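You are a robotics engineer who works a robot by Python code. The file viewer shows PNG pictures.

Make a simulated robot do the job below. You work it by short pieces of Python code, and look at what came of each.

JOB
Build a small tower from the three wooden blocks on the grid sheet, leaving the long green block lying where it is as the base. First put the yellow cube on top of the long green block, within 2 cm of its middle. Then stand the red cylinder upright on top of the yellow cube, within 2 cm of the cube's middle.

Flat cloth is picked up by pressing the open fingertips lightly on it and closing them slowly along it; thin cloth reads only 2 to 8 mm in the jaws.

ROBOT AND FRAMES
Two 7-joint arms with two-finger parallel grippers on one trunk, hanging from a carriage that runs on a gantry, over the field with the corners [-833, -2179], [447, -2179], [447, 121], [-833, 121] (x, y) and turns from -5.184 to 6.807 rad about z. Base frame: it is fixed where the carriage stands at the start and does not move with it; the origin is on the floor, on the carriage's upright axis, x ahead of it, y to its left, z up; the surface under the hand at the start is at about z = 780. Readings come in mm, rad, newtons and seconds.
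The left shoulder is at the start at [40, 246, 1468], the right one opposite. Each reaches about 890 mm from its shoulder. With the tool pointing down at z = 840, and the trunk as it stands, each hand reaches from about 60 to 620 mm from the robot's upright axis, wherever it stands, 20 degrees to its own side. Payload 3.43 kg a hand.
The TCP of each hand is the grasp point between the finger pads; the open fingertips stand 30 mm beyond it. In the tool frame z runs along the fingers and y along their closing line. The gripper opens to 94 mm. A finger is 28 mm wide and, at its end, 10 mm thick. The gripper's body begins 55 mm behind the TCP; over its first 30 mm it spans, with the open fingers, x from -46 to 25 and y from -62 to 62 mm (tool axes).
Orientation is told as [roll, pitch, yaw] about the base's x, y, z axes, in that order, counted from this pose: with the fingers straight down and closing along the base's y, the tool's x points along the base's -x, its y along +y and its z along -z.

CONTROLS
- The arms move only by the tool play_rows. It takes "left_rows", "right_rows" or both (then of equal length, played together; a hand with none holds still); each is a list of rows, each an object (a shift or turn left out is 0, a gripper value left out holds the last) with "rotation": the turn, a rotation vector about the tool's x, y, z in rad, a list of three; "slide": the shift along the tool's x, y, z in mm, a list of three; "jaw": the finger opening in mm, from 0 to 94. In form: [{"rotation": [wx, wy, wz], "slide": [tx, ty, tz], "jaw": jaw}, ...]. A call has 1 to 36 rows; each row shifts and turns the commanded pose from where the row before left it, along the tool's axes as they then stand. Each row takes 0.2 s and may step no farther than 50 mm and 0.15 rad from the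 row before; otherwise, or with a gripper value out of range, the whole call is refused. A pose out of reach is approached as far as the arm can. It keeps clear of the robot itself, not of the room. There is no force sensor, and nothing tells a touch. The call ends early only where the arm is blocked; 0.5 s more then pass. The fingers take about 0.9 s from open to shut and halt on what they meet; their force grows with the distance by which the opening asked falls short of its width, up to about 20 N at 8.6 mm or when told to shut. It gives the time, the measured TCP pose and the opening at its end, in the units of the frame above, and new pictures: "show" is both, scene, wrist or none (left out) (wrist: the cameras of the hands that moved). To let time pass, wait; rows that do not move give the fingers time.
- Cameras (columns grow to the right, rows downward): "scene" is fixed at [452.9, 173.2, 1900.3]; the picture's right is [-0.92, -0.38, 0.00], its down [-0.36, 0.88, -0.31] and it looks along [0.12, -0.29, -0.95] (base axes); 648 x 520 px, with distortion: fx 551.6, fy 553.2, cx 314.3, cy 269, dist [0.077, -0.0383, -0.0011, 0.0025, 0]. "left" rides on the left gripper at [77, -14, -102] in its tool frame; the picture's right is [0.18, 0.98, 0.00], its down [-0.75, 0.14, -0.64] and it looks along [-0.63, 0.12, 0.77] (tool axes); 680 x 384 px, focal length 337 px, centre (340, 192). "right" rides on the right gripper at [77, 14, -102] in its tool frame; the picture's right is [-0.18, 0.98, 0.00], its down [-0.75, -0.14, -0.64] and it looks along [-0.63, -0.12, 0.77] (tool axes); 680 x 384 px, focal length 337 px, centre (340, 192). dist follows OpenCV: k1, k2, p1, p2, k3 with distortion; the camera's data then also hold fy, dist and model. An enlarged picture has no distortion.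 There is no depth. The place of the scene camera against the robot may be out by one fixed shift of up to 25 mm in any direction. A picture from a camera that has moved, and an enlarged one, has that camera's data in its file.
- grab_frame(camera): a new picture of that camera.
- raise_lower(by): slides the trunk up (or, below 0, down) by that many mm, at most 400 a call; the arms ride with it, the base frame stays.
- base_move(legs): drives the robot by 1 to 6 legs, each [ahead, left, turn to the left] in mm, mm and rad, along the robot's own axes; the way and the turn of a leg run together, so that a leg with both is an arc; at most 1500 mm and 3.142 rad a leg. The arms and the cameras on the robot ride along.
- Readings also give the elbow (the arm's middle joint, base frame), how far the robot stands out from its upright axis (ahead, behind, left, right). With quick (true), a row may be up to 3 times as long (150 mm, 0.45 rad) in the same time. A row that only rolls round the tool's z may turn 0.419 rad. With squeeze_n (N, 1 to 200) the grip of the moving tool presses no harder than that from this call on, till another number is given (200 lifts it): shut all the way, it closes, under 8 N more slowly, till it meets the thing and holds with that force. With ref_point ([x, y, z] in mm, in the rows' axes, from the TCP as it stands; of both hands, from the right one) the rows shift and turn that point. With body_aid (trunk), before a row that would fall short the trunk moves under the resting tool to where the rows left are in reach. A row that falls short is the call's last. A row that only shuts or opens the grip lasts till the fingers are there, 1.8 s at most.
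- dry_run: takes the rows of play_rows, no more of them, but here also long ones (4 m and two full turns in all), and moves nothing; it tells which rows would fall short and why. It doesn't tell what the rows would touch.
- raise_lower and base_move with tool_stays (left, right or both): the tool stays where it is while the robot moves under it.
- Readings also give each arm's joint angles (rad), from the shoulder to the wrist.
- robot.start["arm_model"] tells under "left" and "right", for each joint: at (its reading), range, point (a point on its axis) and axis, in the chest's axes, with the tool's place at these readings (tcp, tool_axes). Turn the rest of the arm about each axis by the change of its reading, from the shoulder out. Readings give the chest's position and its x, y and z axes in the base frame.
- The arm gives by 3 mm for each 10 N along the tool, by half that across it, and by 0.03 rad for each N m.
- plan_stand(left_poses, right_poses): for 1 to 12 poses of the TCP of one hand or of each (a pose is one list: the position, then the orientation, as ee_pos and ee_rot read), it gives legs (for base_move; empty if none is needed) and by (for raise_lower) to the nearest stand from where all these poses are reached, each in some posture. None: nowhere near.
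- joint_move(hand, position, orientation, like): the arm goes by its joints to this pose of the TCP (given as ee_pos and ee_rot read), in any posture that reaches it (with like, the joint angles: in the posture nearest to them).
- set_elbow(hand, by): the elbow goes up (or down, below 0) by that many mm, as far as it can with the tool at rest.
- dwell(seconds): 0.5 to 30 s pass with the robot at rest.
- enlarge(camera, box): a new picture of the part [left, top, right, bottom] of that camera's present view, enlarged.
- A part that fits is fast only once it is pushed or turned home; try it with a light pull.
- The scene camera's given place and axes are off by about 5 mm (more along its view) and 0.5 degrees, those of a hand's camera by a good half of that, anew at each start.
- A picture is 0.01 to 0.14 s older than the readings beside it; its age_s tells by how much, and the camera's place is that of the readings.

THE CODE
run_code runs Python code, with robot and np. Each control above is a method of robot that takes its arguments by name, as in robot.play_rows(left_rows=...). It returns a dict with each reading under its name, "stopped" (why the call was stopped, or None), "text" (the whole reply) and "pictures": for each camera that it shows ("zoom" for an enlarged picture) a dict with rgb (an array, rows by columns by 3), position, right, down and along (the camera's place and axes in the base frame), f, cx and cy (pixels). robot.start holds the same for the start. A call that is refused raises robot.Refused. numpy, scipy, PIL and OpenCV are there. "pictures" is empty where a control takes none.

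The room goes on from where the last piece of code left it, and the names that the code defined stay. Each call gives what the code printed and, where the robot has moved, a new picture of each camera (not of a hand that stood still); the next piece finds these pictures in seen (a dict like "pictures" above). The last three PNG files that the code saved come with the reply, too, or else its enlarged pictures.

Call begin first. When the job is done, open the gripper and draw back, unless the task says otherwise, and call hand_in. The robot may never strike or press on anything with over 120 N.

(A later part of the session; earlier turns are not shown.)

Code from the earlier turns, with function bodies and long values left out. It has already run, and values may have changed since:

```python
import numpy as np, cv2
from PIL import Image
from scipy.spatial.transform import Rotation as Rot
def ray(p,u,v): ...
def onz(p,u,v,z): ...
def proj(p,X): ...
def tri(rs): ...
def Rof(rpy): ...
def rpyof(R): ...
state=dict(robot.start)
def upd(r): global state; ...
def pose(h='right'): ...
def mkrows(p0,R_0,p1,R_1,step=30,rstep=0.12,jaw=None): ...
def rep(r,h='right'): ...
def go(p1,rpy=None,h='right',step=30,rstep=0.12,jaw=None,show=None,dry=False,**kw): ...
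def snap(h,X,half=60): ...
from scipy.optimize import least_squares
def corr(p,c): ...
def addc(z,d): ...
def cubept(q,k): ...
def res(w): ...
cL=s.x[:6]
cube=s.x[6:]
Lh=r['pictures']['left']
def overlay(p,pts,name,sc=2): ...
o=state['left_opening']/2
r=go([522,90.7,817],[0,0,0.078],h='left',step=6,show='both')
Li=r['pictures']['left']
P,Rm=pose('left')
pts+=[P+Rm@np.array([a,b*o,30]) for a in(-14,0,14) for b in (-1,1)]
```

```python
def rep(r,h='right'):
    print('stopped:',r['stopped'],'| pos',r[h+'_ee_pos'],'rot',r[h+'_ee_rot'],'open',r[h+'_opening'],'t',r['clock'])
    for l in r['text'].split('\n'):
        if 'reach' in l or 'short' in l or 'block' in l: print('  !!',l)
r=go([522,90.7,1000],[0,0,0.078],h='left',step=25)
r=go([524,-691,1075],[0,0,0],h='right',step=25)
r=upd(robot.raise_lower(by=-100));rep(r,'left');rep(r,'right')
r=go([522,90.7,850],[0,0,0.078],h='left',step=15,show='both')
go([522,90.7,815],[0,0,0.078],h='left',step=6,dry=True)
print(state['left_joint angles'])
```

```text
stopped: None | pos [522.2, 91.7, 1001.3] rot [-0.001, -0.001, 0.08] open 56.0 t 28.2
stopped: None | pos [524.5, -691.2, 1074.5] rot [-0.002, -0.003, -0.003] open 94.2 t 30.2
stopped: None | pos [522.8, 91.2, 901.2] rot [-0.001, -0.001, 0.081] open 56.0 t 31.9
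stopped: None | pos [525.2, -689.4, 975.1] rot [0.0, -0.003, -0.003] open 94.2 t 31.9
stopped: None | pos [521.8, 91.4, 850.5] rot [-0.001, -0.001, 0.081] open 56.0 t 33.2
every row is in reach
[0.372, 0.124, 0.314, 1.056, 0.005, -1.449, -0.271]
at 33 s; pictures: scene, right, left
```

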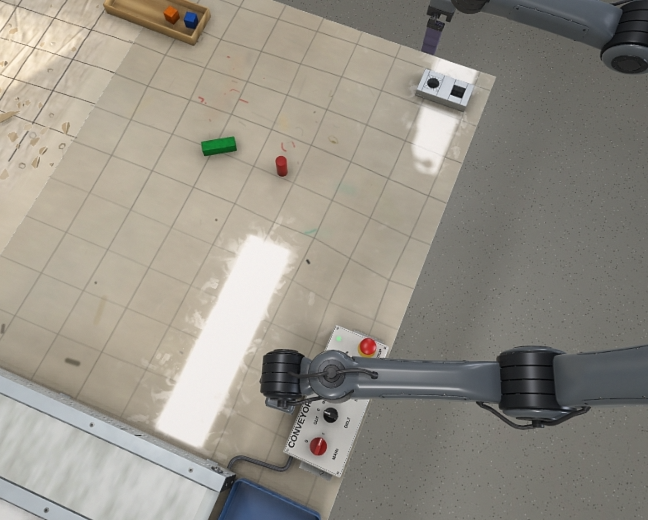

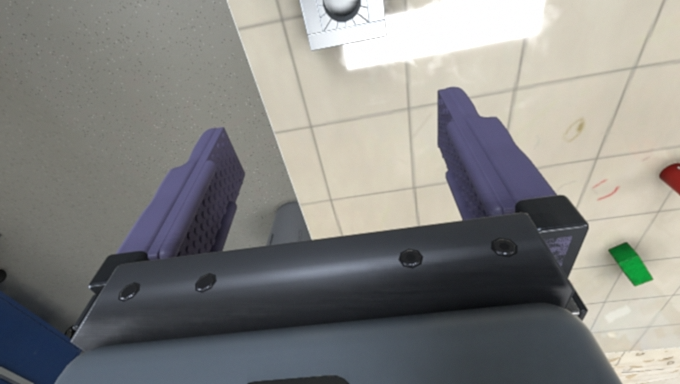

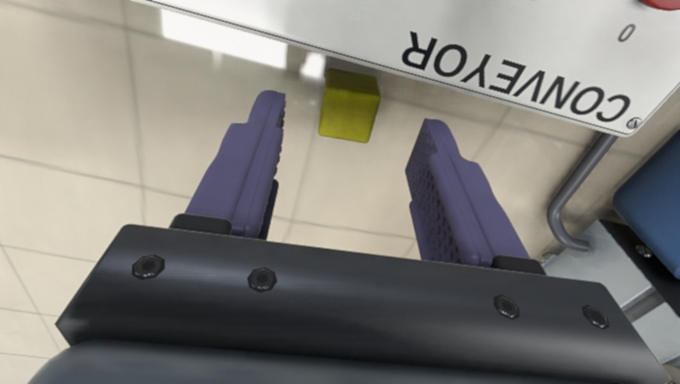

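```python
r=go([522,90.7,817],[0,0,0.078],h='left',step=6,show='both')
Li=r['pictures']['left']
P,Rm=pose('left')
pts=[cubept(cube,(a,b,c)) for a in(-1,1) for b in (-1,1) for c in (0,1)]
pts+=[P+Rm@np.array([a,b*o,30]) for a in(-14,0,14) for b in (-1,1)]
overlay(corr(Li,cL),pts,'ov.png')
```

```text
stopped: None | pos [520.9, 91.7, 815.0] rot [-0.001, -0.001, 0.08] open 56.0 t 34.7
at 35 s; pictures: scene, left, ov.png
```

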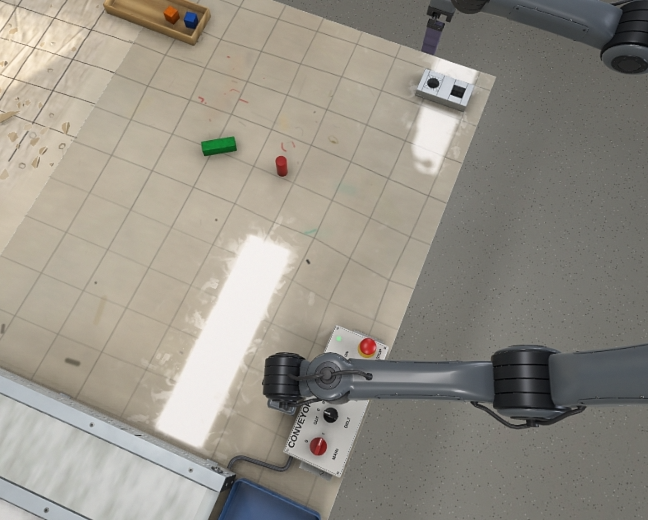

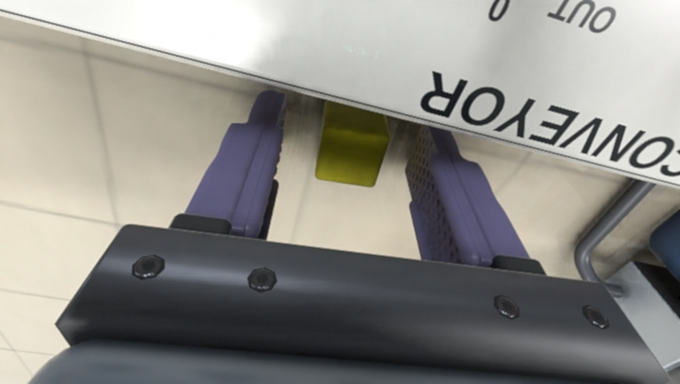

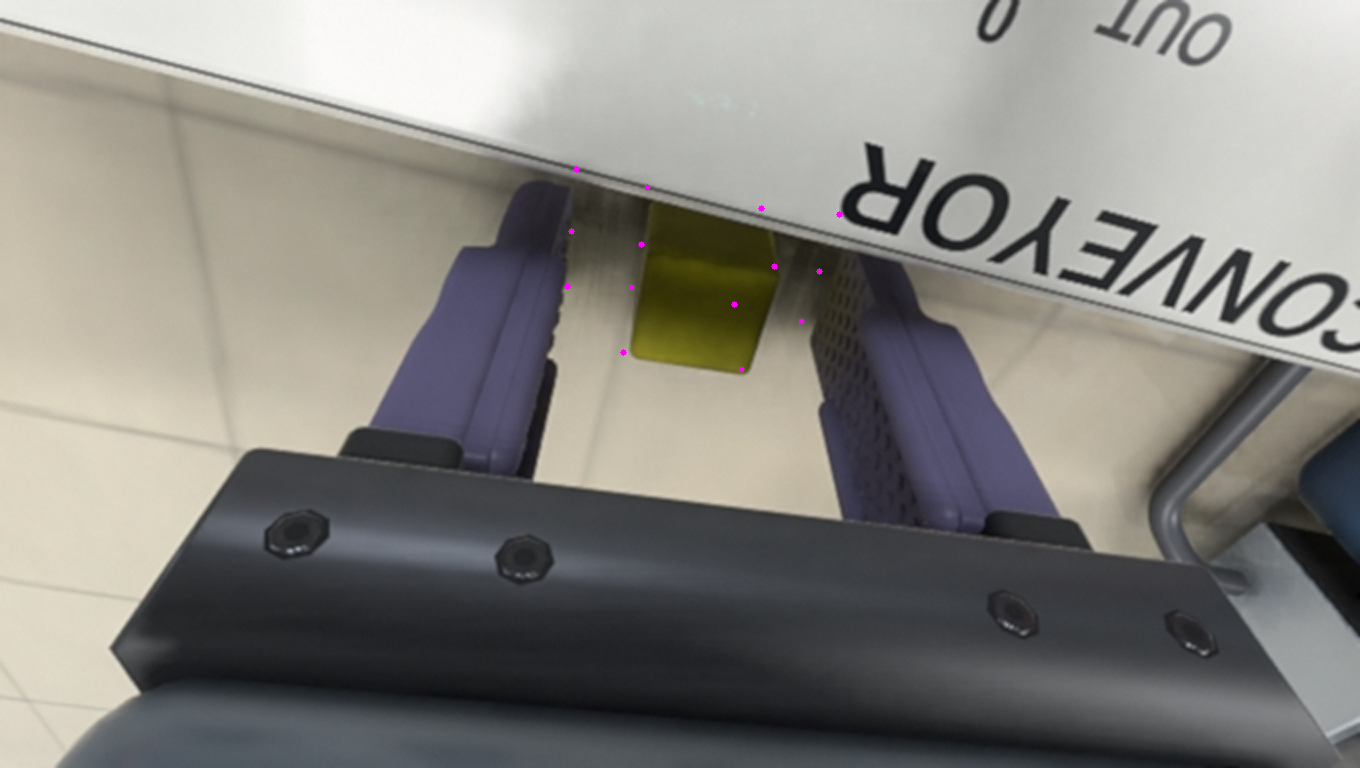

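```python
r=upd(robot.play_rows(left_rows=[{'jaw':40},{'jaw':30},{'jaw':0},{},{}],squeeze_n=15,show='wrist'));rep(r,'left')
Lj=r['pictures']['left'];print(Lj['position'])
graspL=pose('left')
r=go([526,91,870],None,h='left',step=10)
r=go([540,91,980],None,h='left',step=20,show='both')
```

```text
stopped: None | pos [521.0, 92.2, 815.3] rot [-0.003, 0.001, 0.071] open 25.1 t 37.1
[445.4  71.4 919. ]
stopped: None | pos [525.4, 90.0, 870.4] rot [-0.003, 0.001, 0.071] open 25.1 t 38.7
stopped: None | pos [540.7, 90.0, 980.7] rot [-0.003, 0.001, 0.071] open 25.1 t 41.1
at 41 s; pictures: scene, left
```

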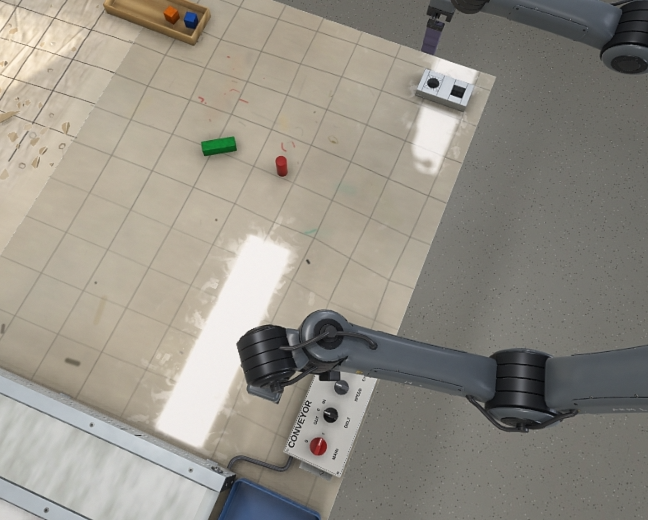

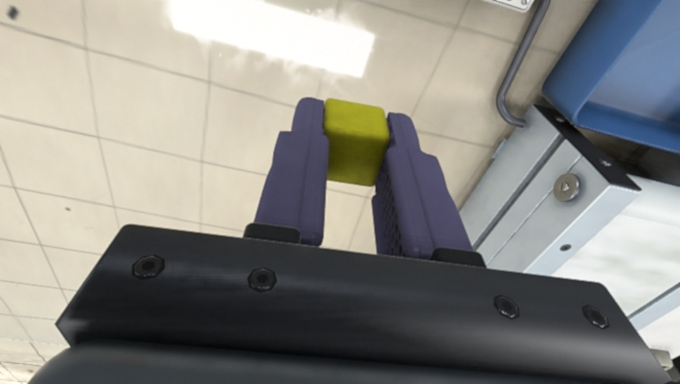

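```python
r=go([500,-80,980],None,h='left',step=25)
r=upd(robot.base_move(legs=[[330,-170,0]]));print(r['text'])
```

```text
stopped: None | pos [531.6, 51.6, 979.6] rot [-0.002, 0.0, 0.074] open 25.1 t 42.6
  !! left hand out of reach, approached as far as the arm can: row 2 (row 2: the arm would meet the robot's body; short by 11.0 mm and 0.0 rad)
clock: 45.2
left_ee_pos: [855.8, -121.1, 979.8]
left_ee_rot: [-0.002, 0.001, 0.068]
left_opening: 25.1
left_joint angles: [0.433, 0.23, -0.108, 1.325, 0.99, -1.878, -0.899]
left_elbow: [530.7, -175.3, 1127.9]
right_ee_pos: [845.2, -861.7, 975.0]
right_ee_rot: [0.0, -0.004, -0.005]
right_opening: 94.2
right_joint angles: [0.377, 0.222, -0.106, 1.393, 0.944, -1.874, -0.895]
right_elbow: [515.9, -814.5, 1119.2]
trunk travel left (down, up): [-570.0, 211.0]
robot x, y, heading: [320.4, -496.9, 0.003]
stands out: [587.0, 94.0, 429.0, 428.0]
chest position: [324.2, -496.9, 1416.3]
chest axes: [[1.0, 0.0032, 0.0002], [-0.0032, 1.0, -0.0002], [-0.0002, 0.0002, 1.0]]
at 45 s; pictures: scene, right, left
```

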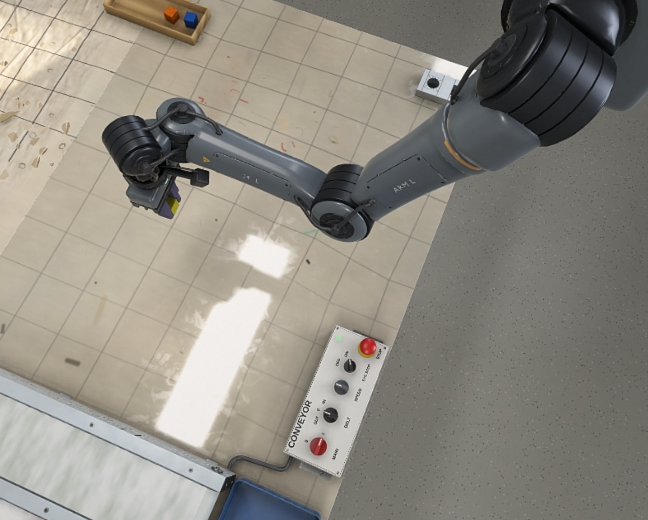

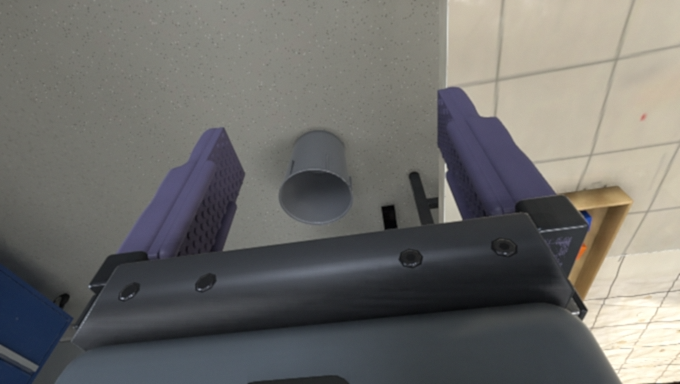

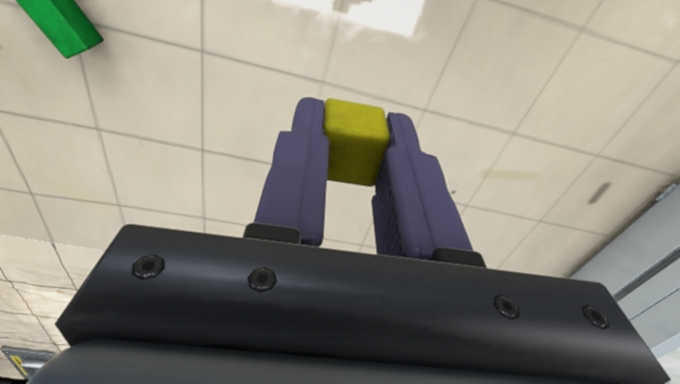

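```python
r=go([850,-125,935],None,h='left',step=20)
r=upd(robot.raise_lower(by=25));rep(r,'left')
r=upd(robot.base_move(legs=[[70,-80,0]]));rep(r,'left');print(r['robot x, y, heading'])
go([880,-345,940],[0,0,0.586],h='left',dry=True)
```

```text
stopped: None | pos [850.1, -123.9, 935.6] rot [-0.002, 0.001, 0.068] open 25.1 t 46.2
stopped: None | pos [849.8, -122.9, 960.7] rot [-0.002, 0.001, 0.068] open 25.1 t 47.1
stopped: None | pos [922.5, -203.7, 960.8] rot [-0.002, 0.001, 0.068] open 25.1 t 48.9
[393.8, -575.6, 0.002]
every row is in reach
at 49 s; pictures: scene, right, left
```

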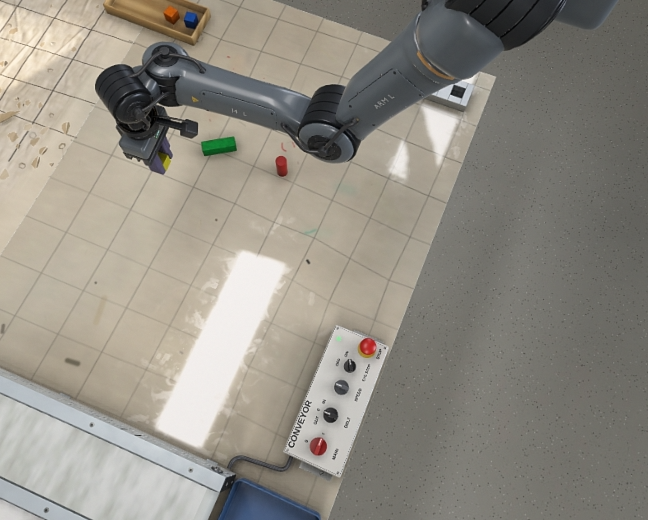

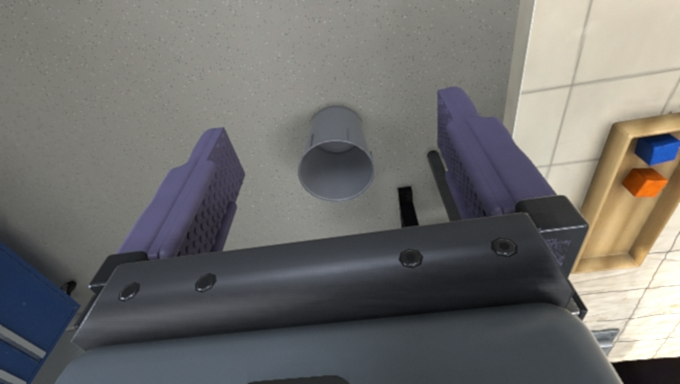

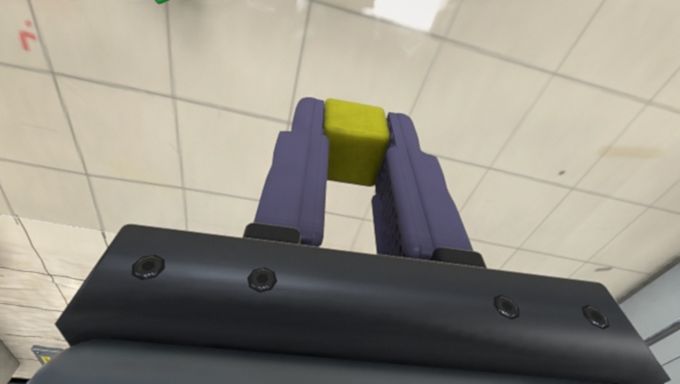

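```python
G=np.array([883,-341,800.]);yw=0.586
d=np.array([np.cos(yw),np.sin(yw),0]);n=np.array([-d[1],d[0],0])
def at(X,z): return [X[0],X[1],z]
r=go(at(G-40*d+100*n,930),[0,0,yw],h='left')
Lk,zk=snap('left',G,90)
r=go(at(G-40*d-110*n,930),[0,0,yw],h='left')
Ll,zl=snap('left',G,90)
r=go([860,-230,930],[0,0,-0.9],h='left',dry=True)
```

```text
stopped: None | pos [793.7, -278.7, 929.9] rot [0.0, -0.005, 0.587] open 25.1 t 51.5
stopped: None | pos [910.3, -457.3, 929.8] rot [0.006, 0.008, 0.586] open 25.1 t 53.6
every row is in reach
at 54 s; pictures: scene, left, 067_zoom.png, 070_zoom.png
```

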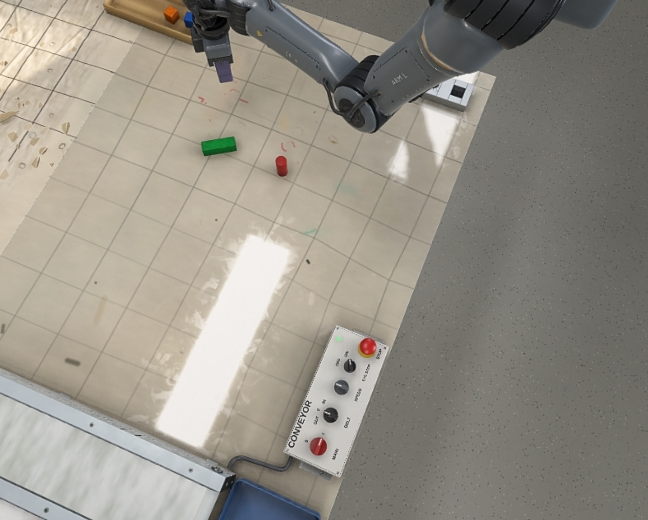

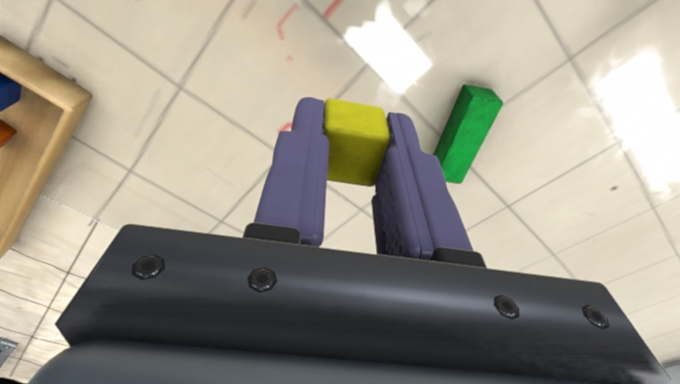

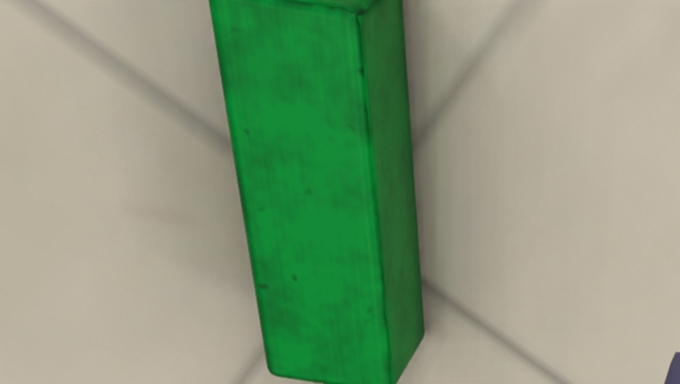

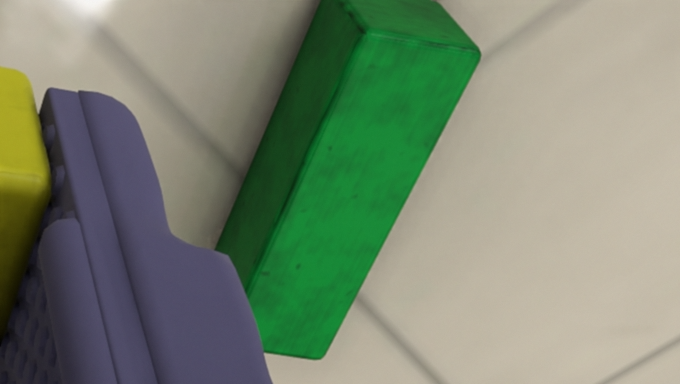

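```python
r=go(at(G+15*n+5*d,935),[0,0,yw],h='left')
r=go(at(G-25*n,935),[0,0,yw-np.pi/2],h='left',show='both')
Lm=r['pictures']['left']
from scipy.spatial import ConvexHull
def mask(p,col):
    hsv=cv2.cvtColor(np.ascontiguousarray(p['rgb']),cv2.COLOR_RGB2HSV).astype(int)
    H,Sx,V=hsv[...,0],hsv[...,1],hsv[...,2]
    if col=='g': m=(H>50)&(H<85)&(Sx>130)&(V>15)
    if col=='r': m=((H<8)|(H>170))&(Sx>130)&(V>25)
    if col=='y': m=(H>22)&(H<38)&(Sx>140)&(V>25)
    return m.astype(np.uint8)
def contour(p,col,X):
    m=mask(p,col)
    cs,_=cv2.findContours(m,cv2.RETR_EXTERNAL,cv2.CHAIN_APPROX_NONE)
    cs=[c for c in cs if len(c)>30]
    u=proj(p,X)
    c=min(cs,key=lambda c:np.linalg.norm(c[:,0].mean(0)-u))[:,0].astype(float)
    h,w=m.shape
    return c[(c[:,0]>1)&(c[:,0]<w-2)&(c[:,1]>1)&(c[:,1]<h-2)]+0.5
def projs(p,Xs):
    dd=Xs-p['position'];c=dd@np.array([p['right'],p['down'],p['along']]).T
    return np.array([p['cx'],p['cy']])+p['f']*c[:,:2]/c[:,2:]
def boxpts(x,y,z0,yaw,L,W,H):
    c,s_=np.cos(yaw),np.sin(yaw)
    return np.array([[x+c*a*L/2-s_*b*W/2,y+s_*a*L/2+c*b*W/2,z0+k*H] for a in(-1,1) for b in(-1,1) for k in(0,1)])
def sd(uv,pts):
    E=ConvexHull(uv).equations
    return (pts@E[:,:2].T+E[:,2]).max(1)+0.5
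```

```text
stopped: None | pos [876.1, -322.3, 934.4] rot [-0.009, 0.0, 0.587] open 25.1 t 55.0
stopped: None | pos [899.8, -362.9, 934.7] rot [0.0, 0.001, -0.983] open 25.1 t 58.1
at 58 s; pictures: scene, left
```

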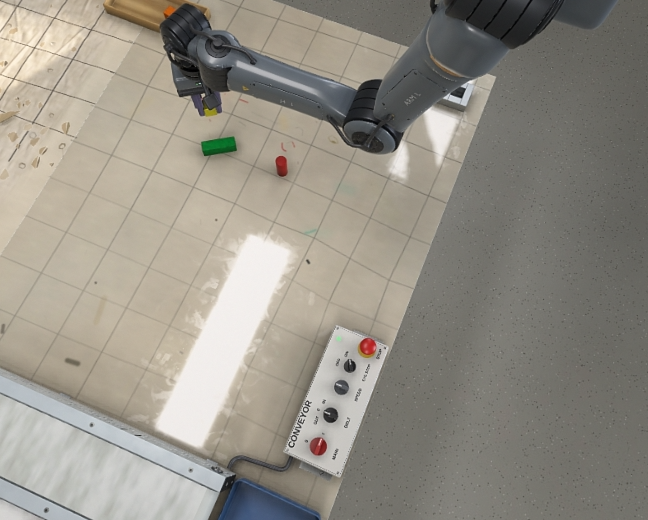

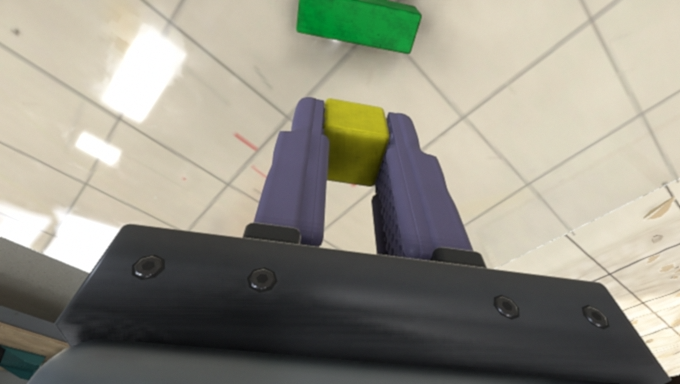

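```python
r=go(at(G+10*n,930),[0,0,yw-np.pi/2],h='left',show='wrist');Ln=r['pictures']['left']
gv=[(p,contour(p,'g',G)) for p in (Lk,Ll,Lm,Ln)]
def resg(w):
    out=[]
    for p,c in gv: out+=list(sd(projs(corr(p,cL),boxpts(*w)),c))
    return np.array(out)
s=least_squares(resg,[883,-341,782,0.586,75,25,25],loss='soft_l1',f_scale=0.7,x_scale=[1,1,1,.02,1,1,1])
green=s.x;print(green,np.median(abs(s.fun)))
for p,c in gv:
    s1=least_squares(lambda w:sd(projs(corr(p,cL),boxpts(w[0],w[1],green[2],w[2],*green[4:])),c),[green[0],green[1],green[3]],loss='soft_l1',f_scale=0.7,x_scale=[1,1,.02]);print(s1.x)
zz=robot.enlarge(camera='left',box=[260,70,450,200])['pictures']['zoom']
```

```text
stopped: None | pos [877.3, -332.3, 929.6] rot [0.0, -0.001, -0.983] open 25.1 t 58.9
[ 890.377 -344.538  785.159    0.582   73.282   22.246   22.591] 0.4260174182847152
[ 890.37  -344.594    0.582]
[ 890.544 -344.216    0.592]
[ 891.264 -344.519    0.57 ]
[ 889.296 -344.704    0.587]
at 59 s; pictures: scene, left, 077_zoom.png
```

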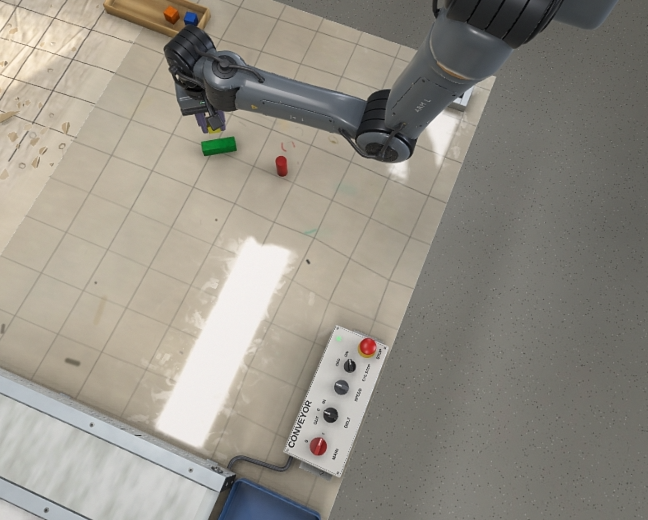

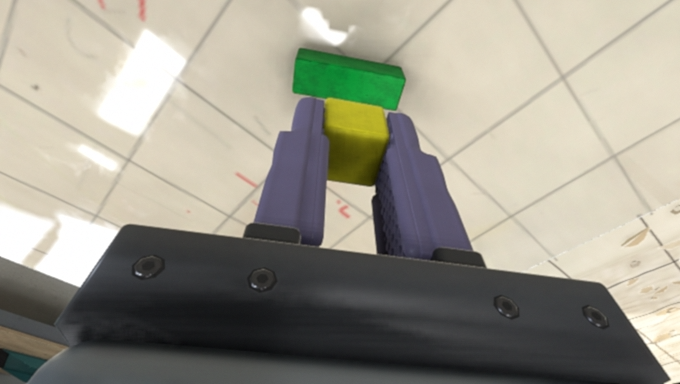

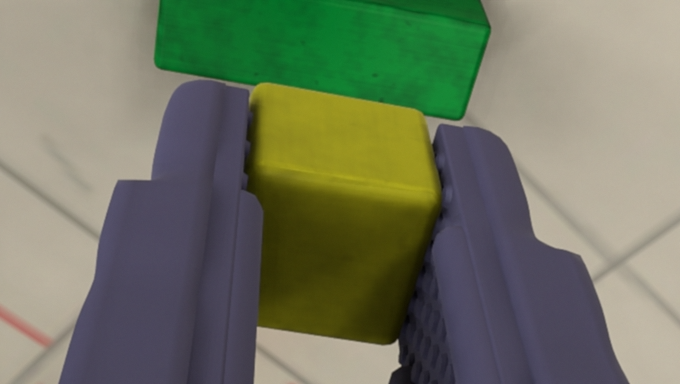

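```python
# tool pose from the camera's pose (less noisy than the ee reading)
def camtool(h):
    sg=1 if h=='left' else -1
    rt=np.array([0.18*sg,0.98,0]);al=np.array([-0.63,0.12*sg,0.77])
    return rt,al
P,Rm=pose('left')
print('cam in tool',Rm.T@(zz['position']-P),Rm.T@zz['right'],Rm.T@zz['along'])
zc_=corr(zz,cL)
ob={(1,-1,1):(255,81),(1,1,1):(423,108),(1,1,-1):(443,192),(-1,1,-1):(396,348),(1,-1,-1):(245,160)}
def resh(w):
    Rr=Rot.from_rotvec([0,w[3],0]).as_matrix()
    return np.concatenate([proj(zc_,P+Rm@(w[:3]+Rr@np.array(k)*12.3))-uv for k,uv in ob.items()])
s=least_squares(resh,[0,0,18,0]);print(s.x,s.fun)
r=go(at(G+10*n,930),[0,0,0.582],h='left')
r=go([890.4,-344.5,862],[0,0,0.582],h='left',step=12,show='both')
Lo=r['pictures']['left']
overlay(corr(Lo,cL),boxpts(*green),'ov.png')
```

```text
cam in tool [  76.777  -16.185 -101.177] [ 0.185  0.983 -0.002] [-0.629  0.12   0.768]
[ 0.728 -1.927 18.817 -0.029] [-2.322 -1.11  -0.471  0.903  0.54   0.137  0.    -0.394  1.871  0.403]
stopped: None | pos [876.5, -333.0, 929.2] rot [0.0, -0.005, 0.577] open 25.1 t 62.0
stopped: None | pos [890.2, -345.4, 863.3] rot [0.0, 0.001, 0.58] open 25.1 t 63.6
at 64 s; pictures: scene, left, ov.png
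```

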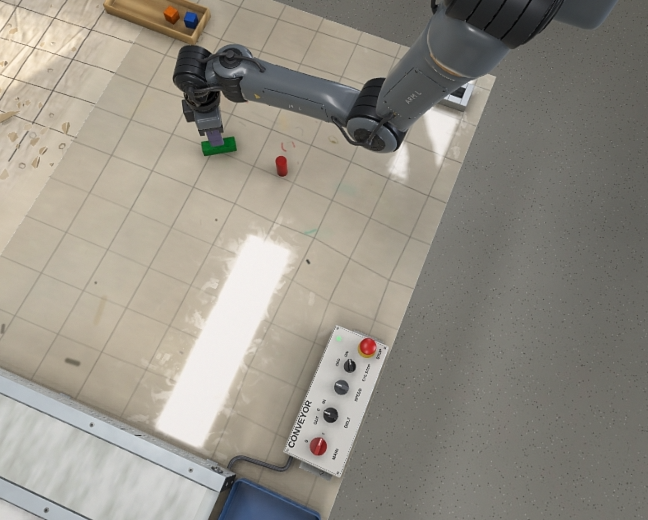

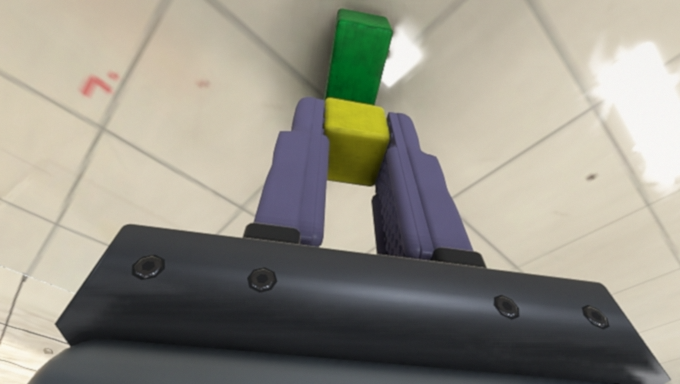

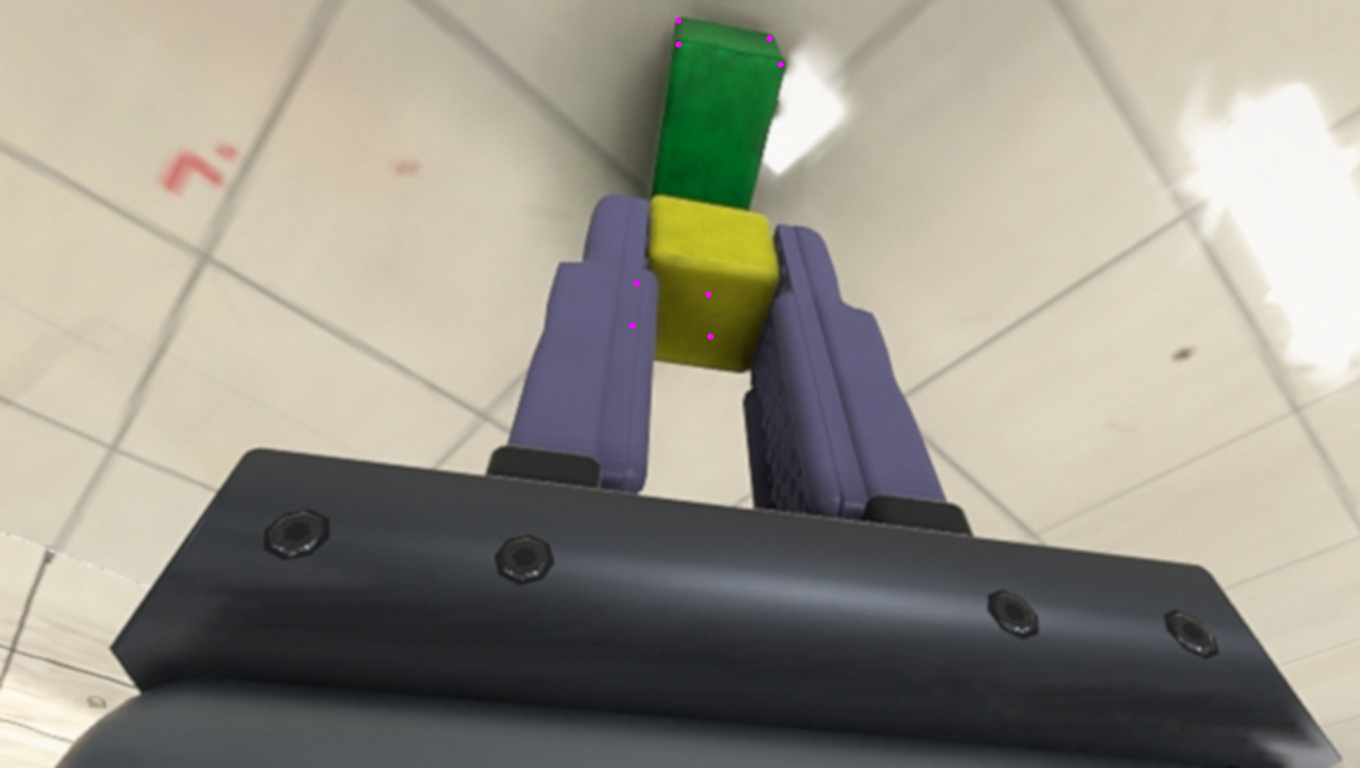

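```python
def tcp_from_cam(p,h='left'):
    P,Rm=pose(h)
    return p['position']-Rm@np.array([77,-14 if h=='left' else 14,-102])
def feat(p,col,box):
    m=mask(p,col)[box[1]:box[3],box[0]:box[2]]
    ys,xs=np.nonzero(m);return (len(xs),round(xs.mean()+box[0],2),round(ys.mean()+box[1],2))
print(tcp_from_cam(Lo))
r=go([890.4,-344.5,846],[0,0,0.582],h='left',step=5,show='wrist')
p=r['pictures']['left'];print(tcp_from_cam(p),feat(p,'g',(280,0,440,140)),feat(p,'y',(280,60,440,220)))
c=contour(p,'g',green[:3]);c=c[c[:,1]<92]
s1=least_squares(lambda w:sd(projs(corr(p,cL),boxpts(w[0],w[1],green[2],*green[3:])),c),[green[0],green[1]],loss='soft_l1',f_scale=0.7);print(s1.x)
for i in range(3):
    r=upd(robot.play_rows(left_rows=[{'slide':[0,0,1.5]},{}],show='wrist'))
    p=r['pictures']['left'];print(r['left_ee_pos'],tcp_from_cam(p),feat(p,'g',(280,0,440,140)),feat(p,'y',(280,60,440,220)))
robot.enlarge(camera='left',box=[260,30,450,140]);robot.enlarge(camera='scene',box=[175,105,265,175])
```

```text
[ 890.45  -344.848  861.223]
stopped: None | pos [891.3, -344.6, 844.6] rot [0.0, -0.001, 0.58] open 25.1 t 64.9
[ 892.121 -343.436  845.677] (4741, np.float64(361.37), np.float64(59.22)) (4593, np.float64(354.91), np.float64(140.14))
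[ 889.954 -343.637]
[892.5, -343.9, 843.9] [ 891.521 -343.436  843.877] (4728, np.float64(361.15), np.float64(59.75)) (4608, np.float64(354.87), np.float64(140.32))
[890.7, -342.7, 842.3] [ 892.35  -343.348  842.023] (4778, np.float64(359.03), np.float64(59.91)) (4597, np.float64(354.89), np.float64(140.33))
[891.0, -344.4, 840.9] [ 890.889 -343.996  841.646] (4785, np.float64(360.18), np.float64(59.97)) (4586, np.float64(354.88), np.float64(140.33))
at 67 s; pictures: scene, left, 086_zoom.png, 087_zoom.png
```

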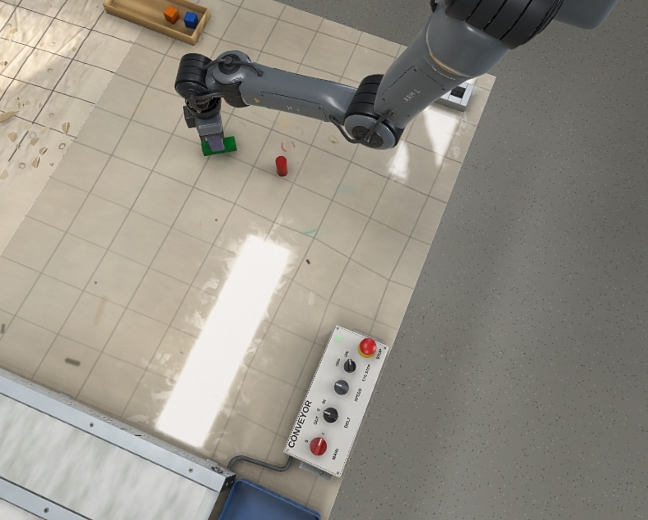

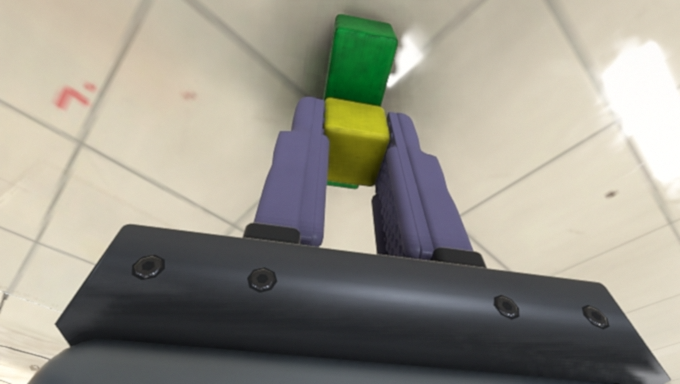

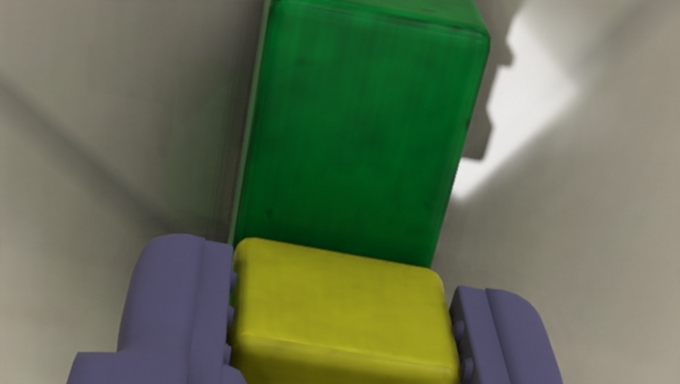

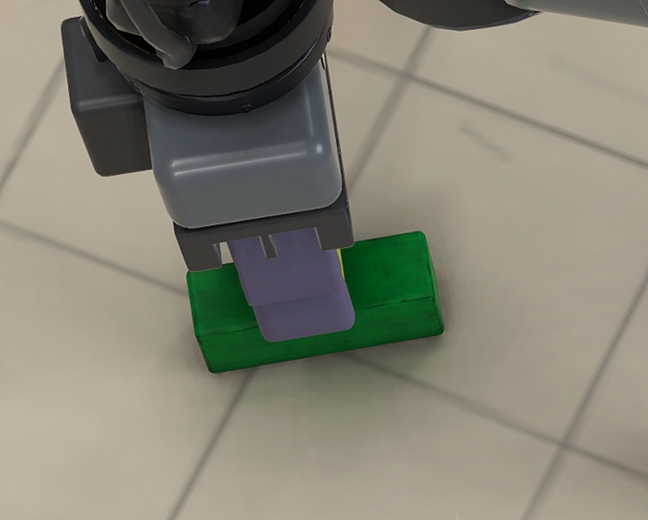

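```python
for sl in ([0.7,-0.8,1.0],[0,0,1.2],[0,0,1.0]):
    r=upd(robot.play_rows(left_rows=[{'slide':sl},{}],show='wrist'))
    p=r['pictures']['left'];print(r['left_ee_pos'],r['left_ee_rot'],tcp_from_cam(p),feat(p,'g',(280,0,440,140)),feat(p,'y',(280,60,440,220)),feat(p,'g',(280,170,440,220)))
robot.enlarge(camera='left',box=[260,30,450,140]);robot.enlarge(camera='scene',box=[175,105,265,175])
```

```text
[890.8, -344.8, 840.8] [0.001, -0.005, 0.579] [ 892.859 -344.585  841.6  ] (4789, np.float64(360.22), np.float64(59.98)) (4583, np.float64(354.9), np.float64(140.31)) (74, np.float64(342.11), np.float64(184.42))
[891.8, -343.8, 842.2] [0.001, -0.001, 0.579] [ 892.719 -344.807  841.391] (4784, np.float64(360.29), np.float64(60.04)) (4593, np.float64(354.92), np.float64(140.36)) (80, np.float64(342.19), np.float64(184.52))
[892.0, -343.8, 842.1] [0.001, -0.001, 0.579] [ 891.719 -344.807  841.791] (4785, np.float64(360.4), np.float64(60.04)) (4595, np.float64(354.91), np.float64(140.36)) (79, np.float64(342.53), np.float64(184.53))
at 68 s; pictures: scene, 092_zoom.png, 093_zoom.png
```

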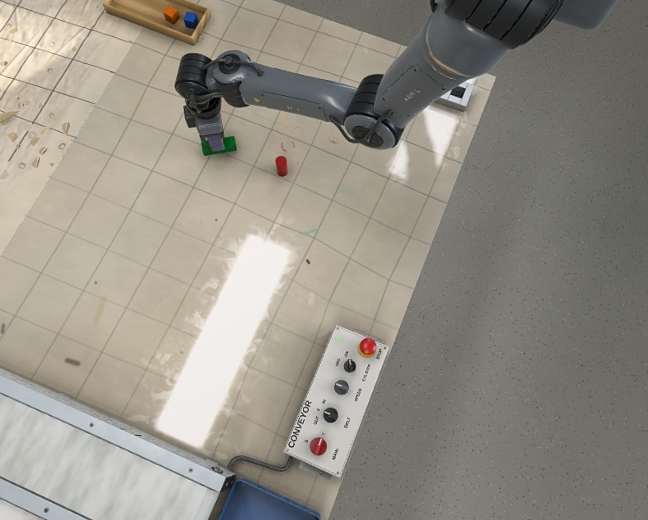

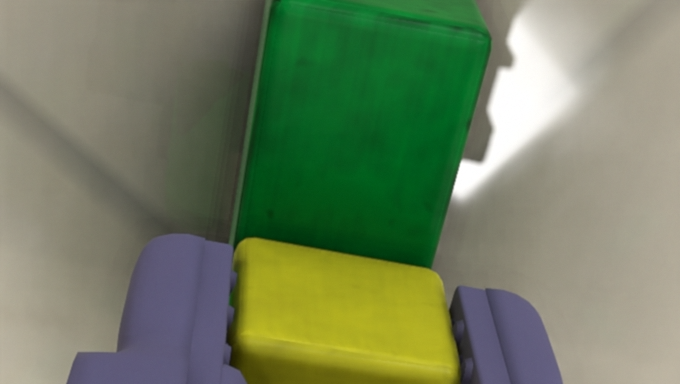

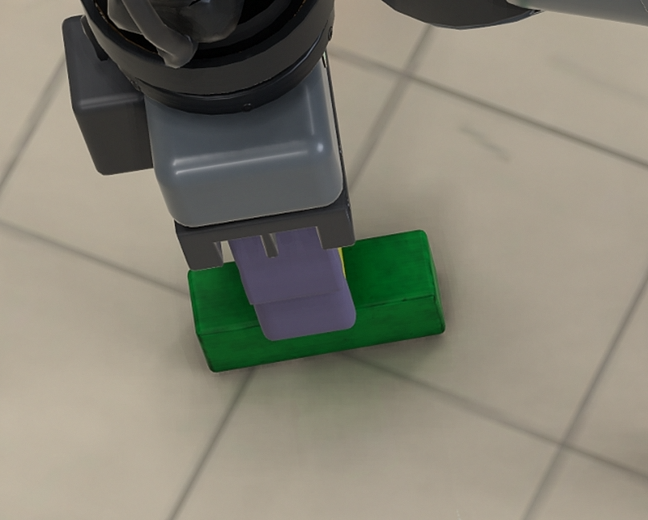

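```python
r=upd(robot.play_rows(left_rows=[{'slide':[0,0,-2.2]},{},{'jaw':30},{'jaw':38},{'jaw':50},{'jaw':60},{}],show='wrist'));rep(r,'left')
placeZ=841.6
P,_=pose('left')
r=go([P[0],P[1],875],None,h='left',step=8)
r=go([P[0],P[1],930],None,h='left',step=20,show='both')
Lp=r['pictures']['left']
robot.enlarge(camera='scene',box=[175,105,305,195])
```

```text
stopped: None | pos [890.5, -345.3, 839.5] rot [0.002, 0.002, 0.581] open 59.7 t 70.7
stopped: None | pos [890.9, -346.0, 875.5] rot [0.001, 0.0, 0.584] open 59.7 t 72.2
stopped: None | pos [890.5, -344.2, 930.8] rot [0.0, 0.002, 0.582] open 59.7 t 73.2
at 73 s; pictures: scene, left, 098_zoom.png
```

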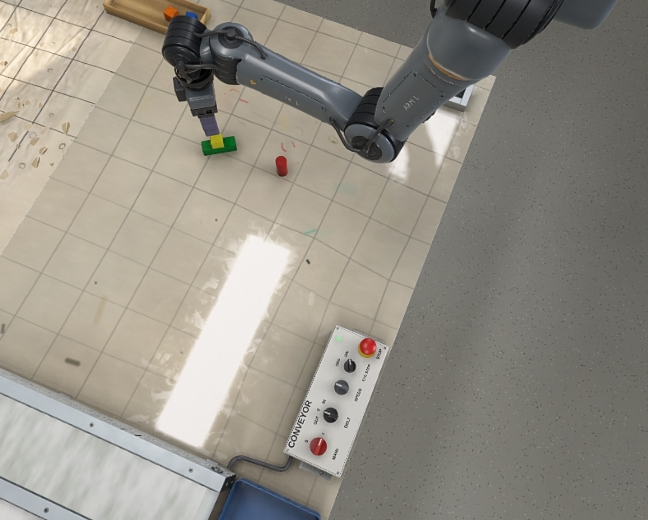

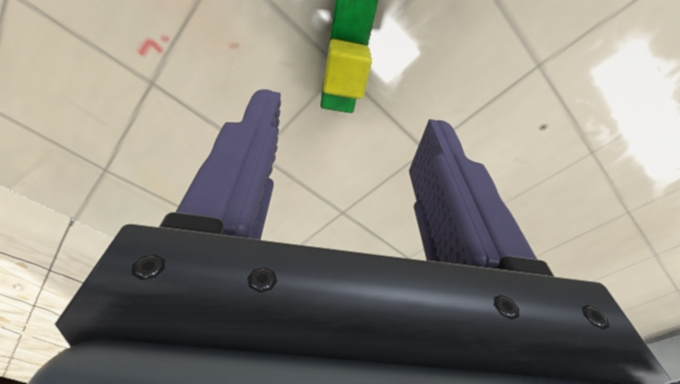

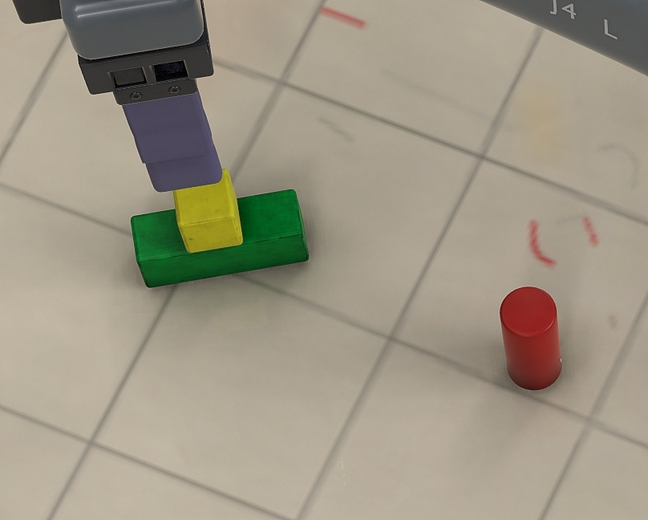

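```python
C=np.array([739,-350,805.])
go(at(C-20*d,935),[0,0,0.582],h='left',dry=True)
go(at(C-30*d+70*n,935),[0,0,0.582],h='left',dry=True)
go(at(C-30*d-70*n,935),[0,0,0.582],h='left',dry=True)
print(state['left_joint angles'],state['chest position'])
```

```text
every row is in reach
every row is in reach
every row is in reach
[0.204, 0.012, -0.124, 1.471, 0.353, -1.681, 0.347] [393.9, -577.2, 1439.4]
at 73 s; pictures: scene
```

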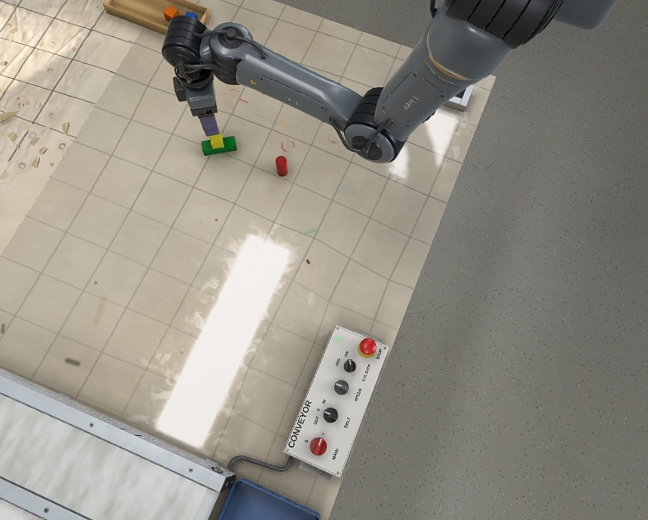

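```python
r=go(at(G-25*d,930),[0,0,0.582],h='left',jaw=94,show='wrist');Lq=r['pictures']['left']
cv_=[]
for off in (-5*d+70*n,-5*d-70*n,-20*d):
    r=go(at(C+off,935),[0,0,0.582],h='left',step=25,show='wrist');cv_.append(r['pictures']['left'])
def cylpts(x,y,z0,D,H):
    a=np.linspace(0,2*np.pi,48,endpoint=False)
    return np.array([[x+D/2*np.cos(t),y+D/2*np.sin(t),z0+k*H] for t in a for k in (0,1)])
rv=[(p,contour(p,'r',C)) for p in cv_]
s=least_squares(lambda w:np.concatenate([sd(projs(corr(p,cL),cylpts(*w)),c) for p,c in rv]),[739,-350,784,24,50],loss='soft_l1',f_scale=0.7)
cyl=s.x;print('cyl',cyl,np.median(abs(s.fun)))
for p,c in rv:
    print(least_squares(lambda w:sd(projs(corr(p,cL),cylpts(*w,*cyl[2:])),c),cyl[:2],loss='soft_l1',f_scale=0.7).x)
Y=np.array([890.5,-344.5,822])
for p in [Lp,Lq]:
    c=contour(p,'y',Y)
    s1=least_squares(lambda w:sd(projs(corr(p,cL),boxpts(w[0],w[1],810.5,w[2],w[3],w[3],w[3])),c),[890,-344,0.58,24],loss='soft_l1',f_scale=0.7,x_scale=[1,1,.02,1]);print('cube',s1.x)
Image.fromarray(np.vstack([np.hstack([Lq['rgb'],cv_[0]['rgb']]),np.hstack([cv_[1]['rgb'],cv_[2]['rgb']])])).save('m.png')
```

```text
stopped: None | pos [861.5, -354.9, 928.4] rot [0.003, 0.0, 0.584] open 93.9 t 74.1
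stopped: None | pos [696.2, -295.5, 935.4] rot [0.001, -0.001, 0.584] open 93.9 t 76.2
stopped: None | pos [773.5, -410.2, 935.1] rot [0.005, 0.0, 0.584] open 93.9 t 77.8
stopped: None | pos [721.6, -360.3, 934.5] rot [-0.011, 0.003, 0.582] open 93.9 t 78.9
cyl [ 734.87  -347.133  787.915   21.823   50.713] 0.9991920674081598
[ 733.551 -347.022]
[ 734.767 -346.781]
[ 736.058 -347.557]
cube [ 890.212 -345.357    0.591   24.556]
cube [ 891.954 -345.364    0.583   24.692]
at 79 s; pictures: scene, left, m.png
```

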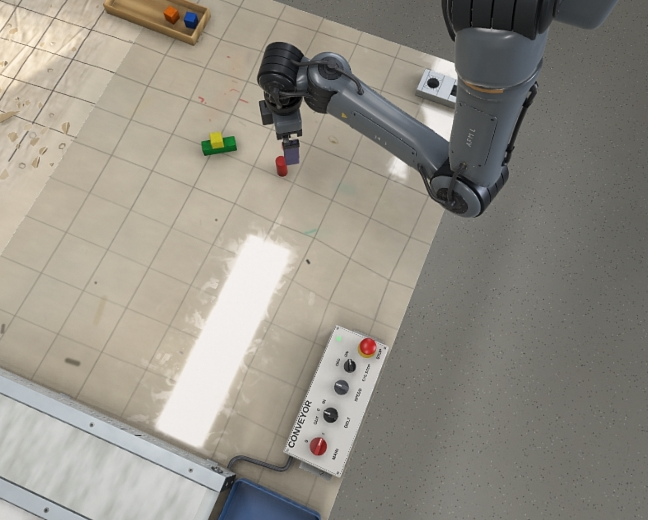

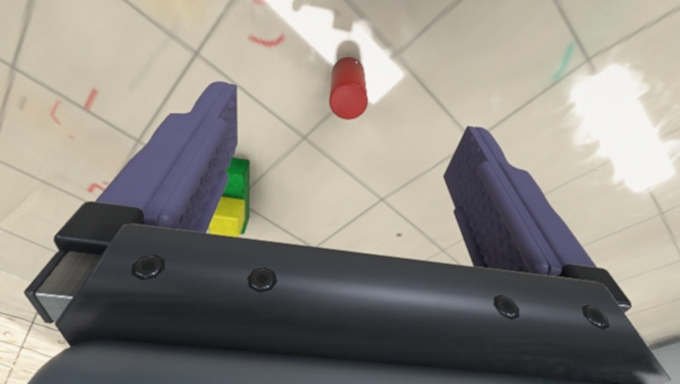

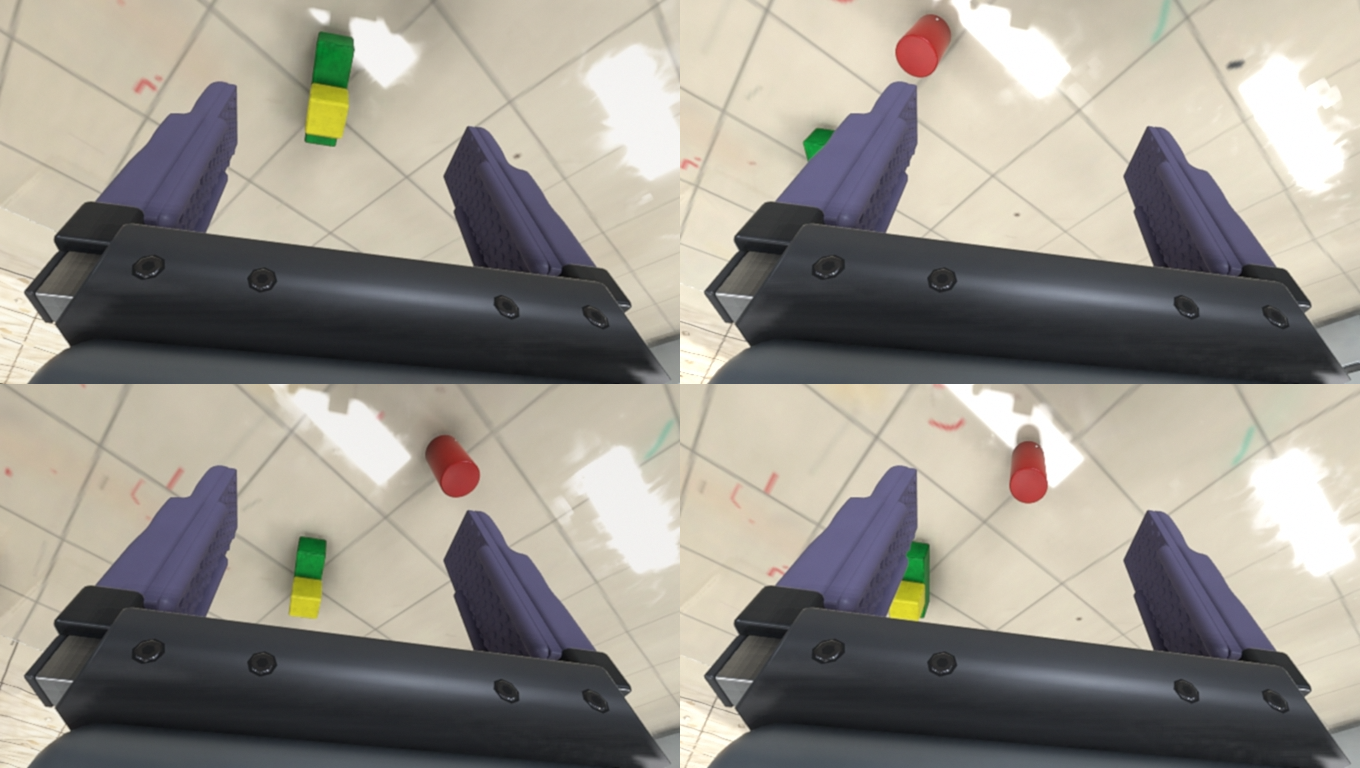

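```python
_mask=mask
def mask(p,col):
    if col!='r': return _mask(p,col)
    a=p['rgb'].astype(float);R_,G_,B_=a[...,0],a[...,1],a[...,2]
    return ((R_-G_>35)&(R_>1.45*G_)&(R_>1.4*B_)).astype(np.uint8)
r=go([736,-347,890],[0,0,0.582],h='left',step=15,jaw=60,show='wrist');cv_.append(r['pictures']['left'])
rv=[(p,contour(p,'r',C)) for p in cv_]
s=least_squares(lambda w:np.concatenate([sd(projs(corr(p,cL),cylpts(*w)),c) for p,c in rv]),[739,-350,784,24,50],loss='soft_l1',f_scale=0.7)
cyl=s.x;print('cyl',cyl,np.median(abs(s.fun)))
for p,c in rv:
    print(least_squares(lambda w:sd(projs(corr(p,cL),cylpts(*w,*cyl[2:])),c),cyl[:2],loss='soft_l1',f_scale=0.7).x)
overlay(corr(cv_[-1],cL),cylpts(*cyl)[::3],'ov.png')
```

```text
stopped: None | pos [737.0, -347.1, 890.0] rot [0.004, 0.0, 0.582] open 59.9 t 80.2
cyl [ 735.357 -347.252  785.994   23.534   50.017] 1.0470662615800848
[ 734.085 -346.937]
[ 734.999 -345.502]
[ 736.601 -347.059]
[ 735.273 -347.913]
at 80 s; pictures: scene, left, ov.png
```

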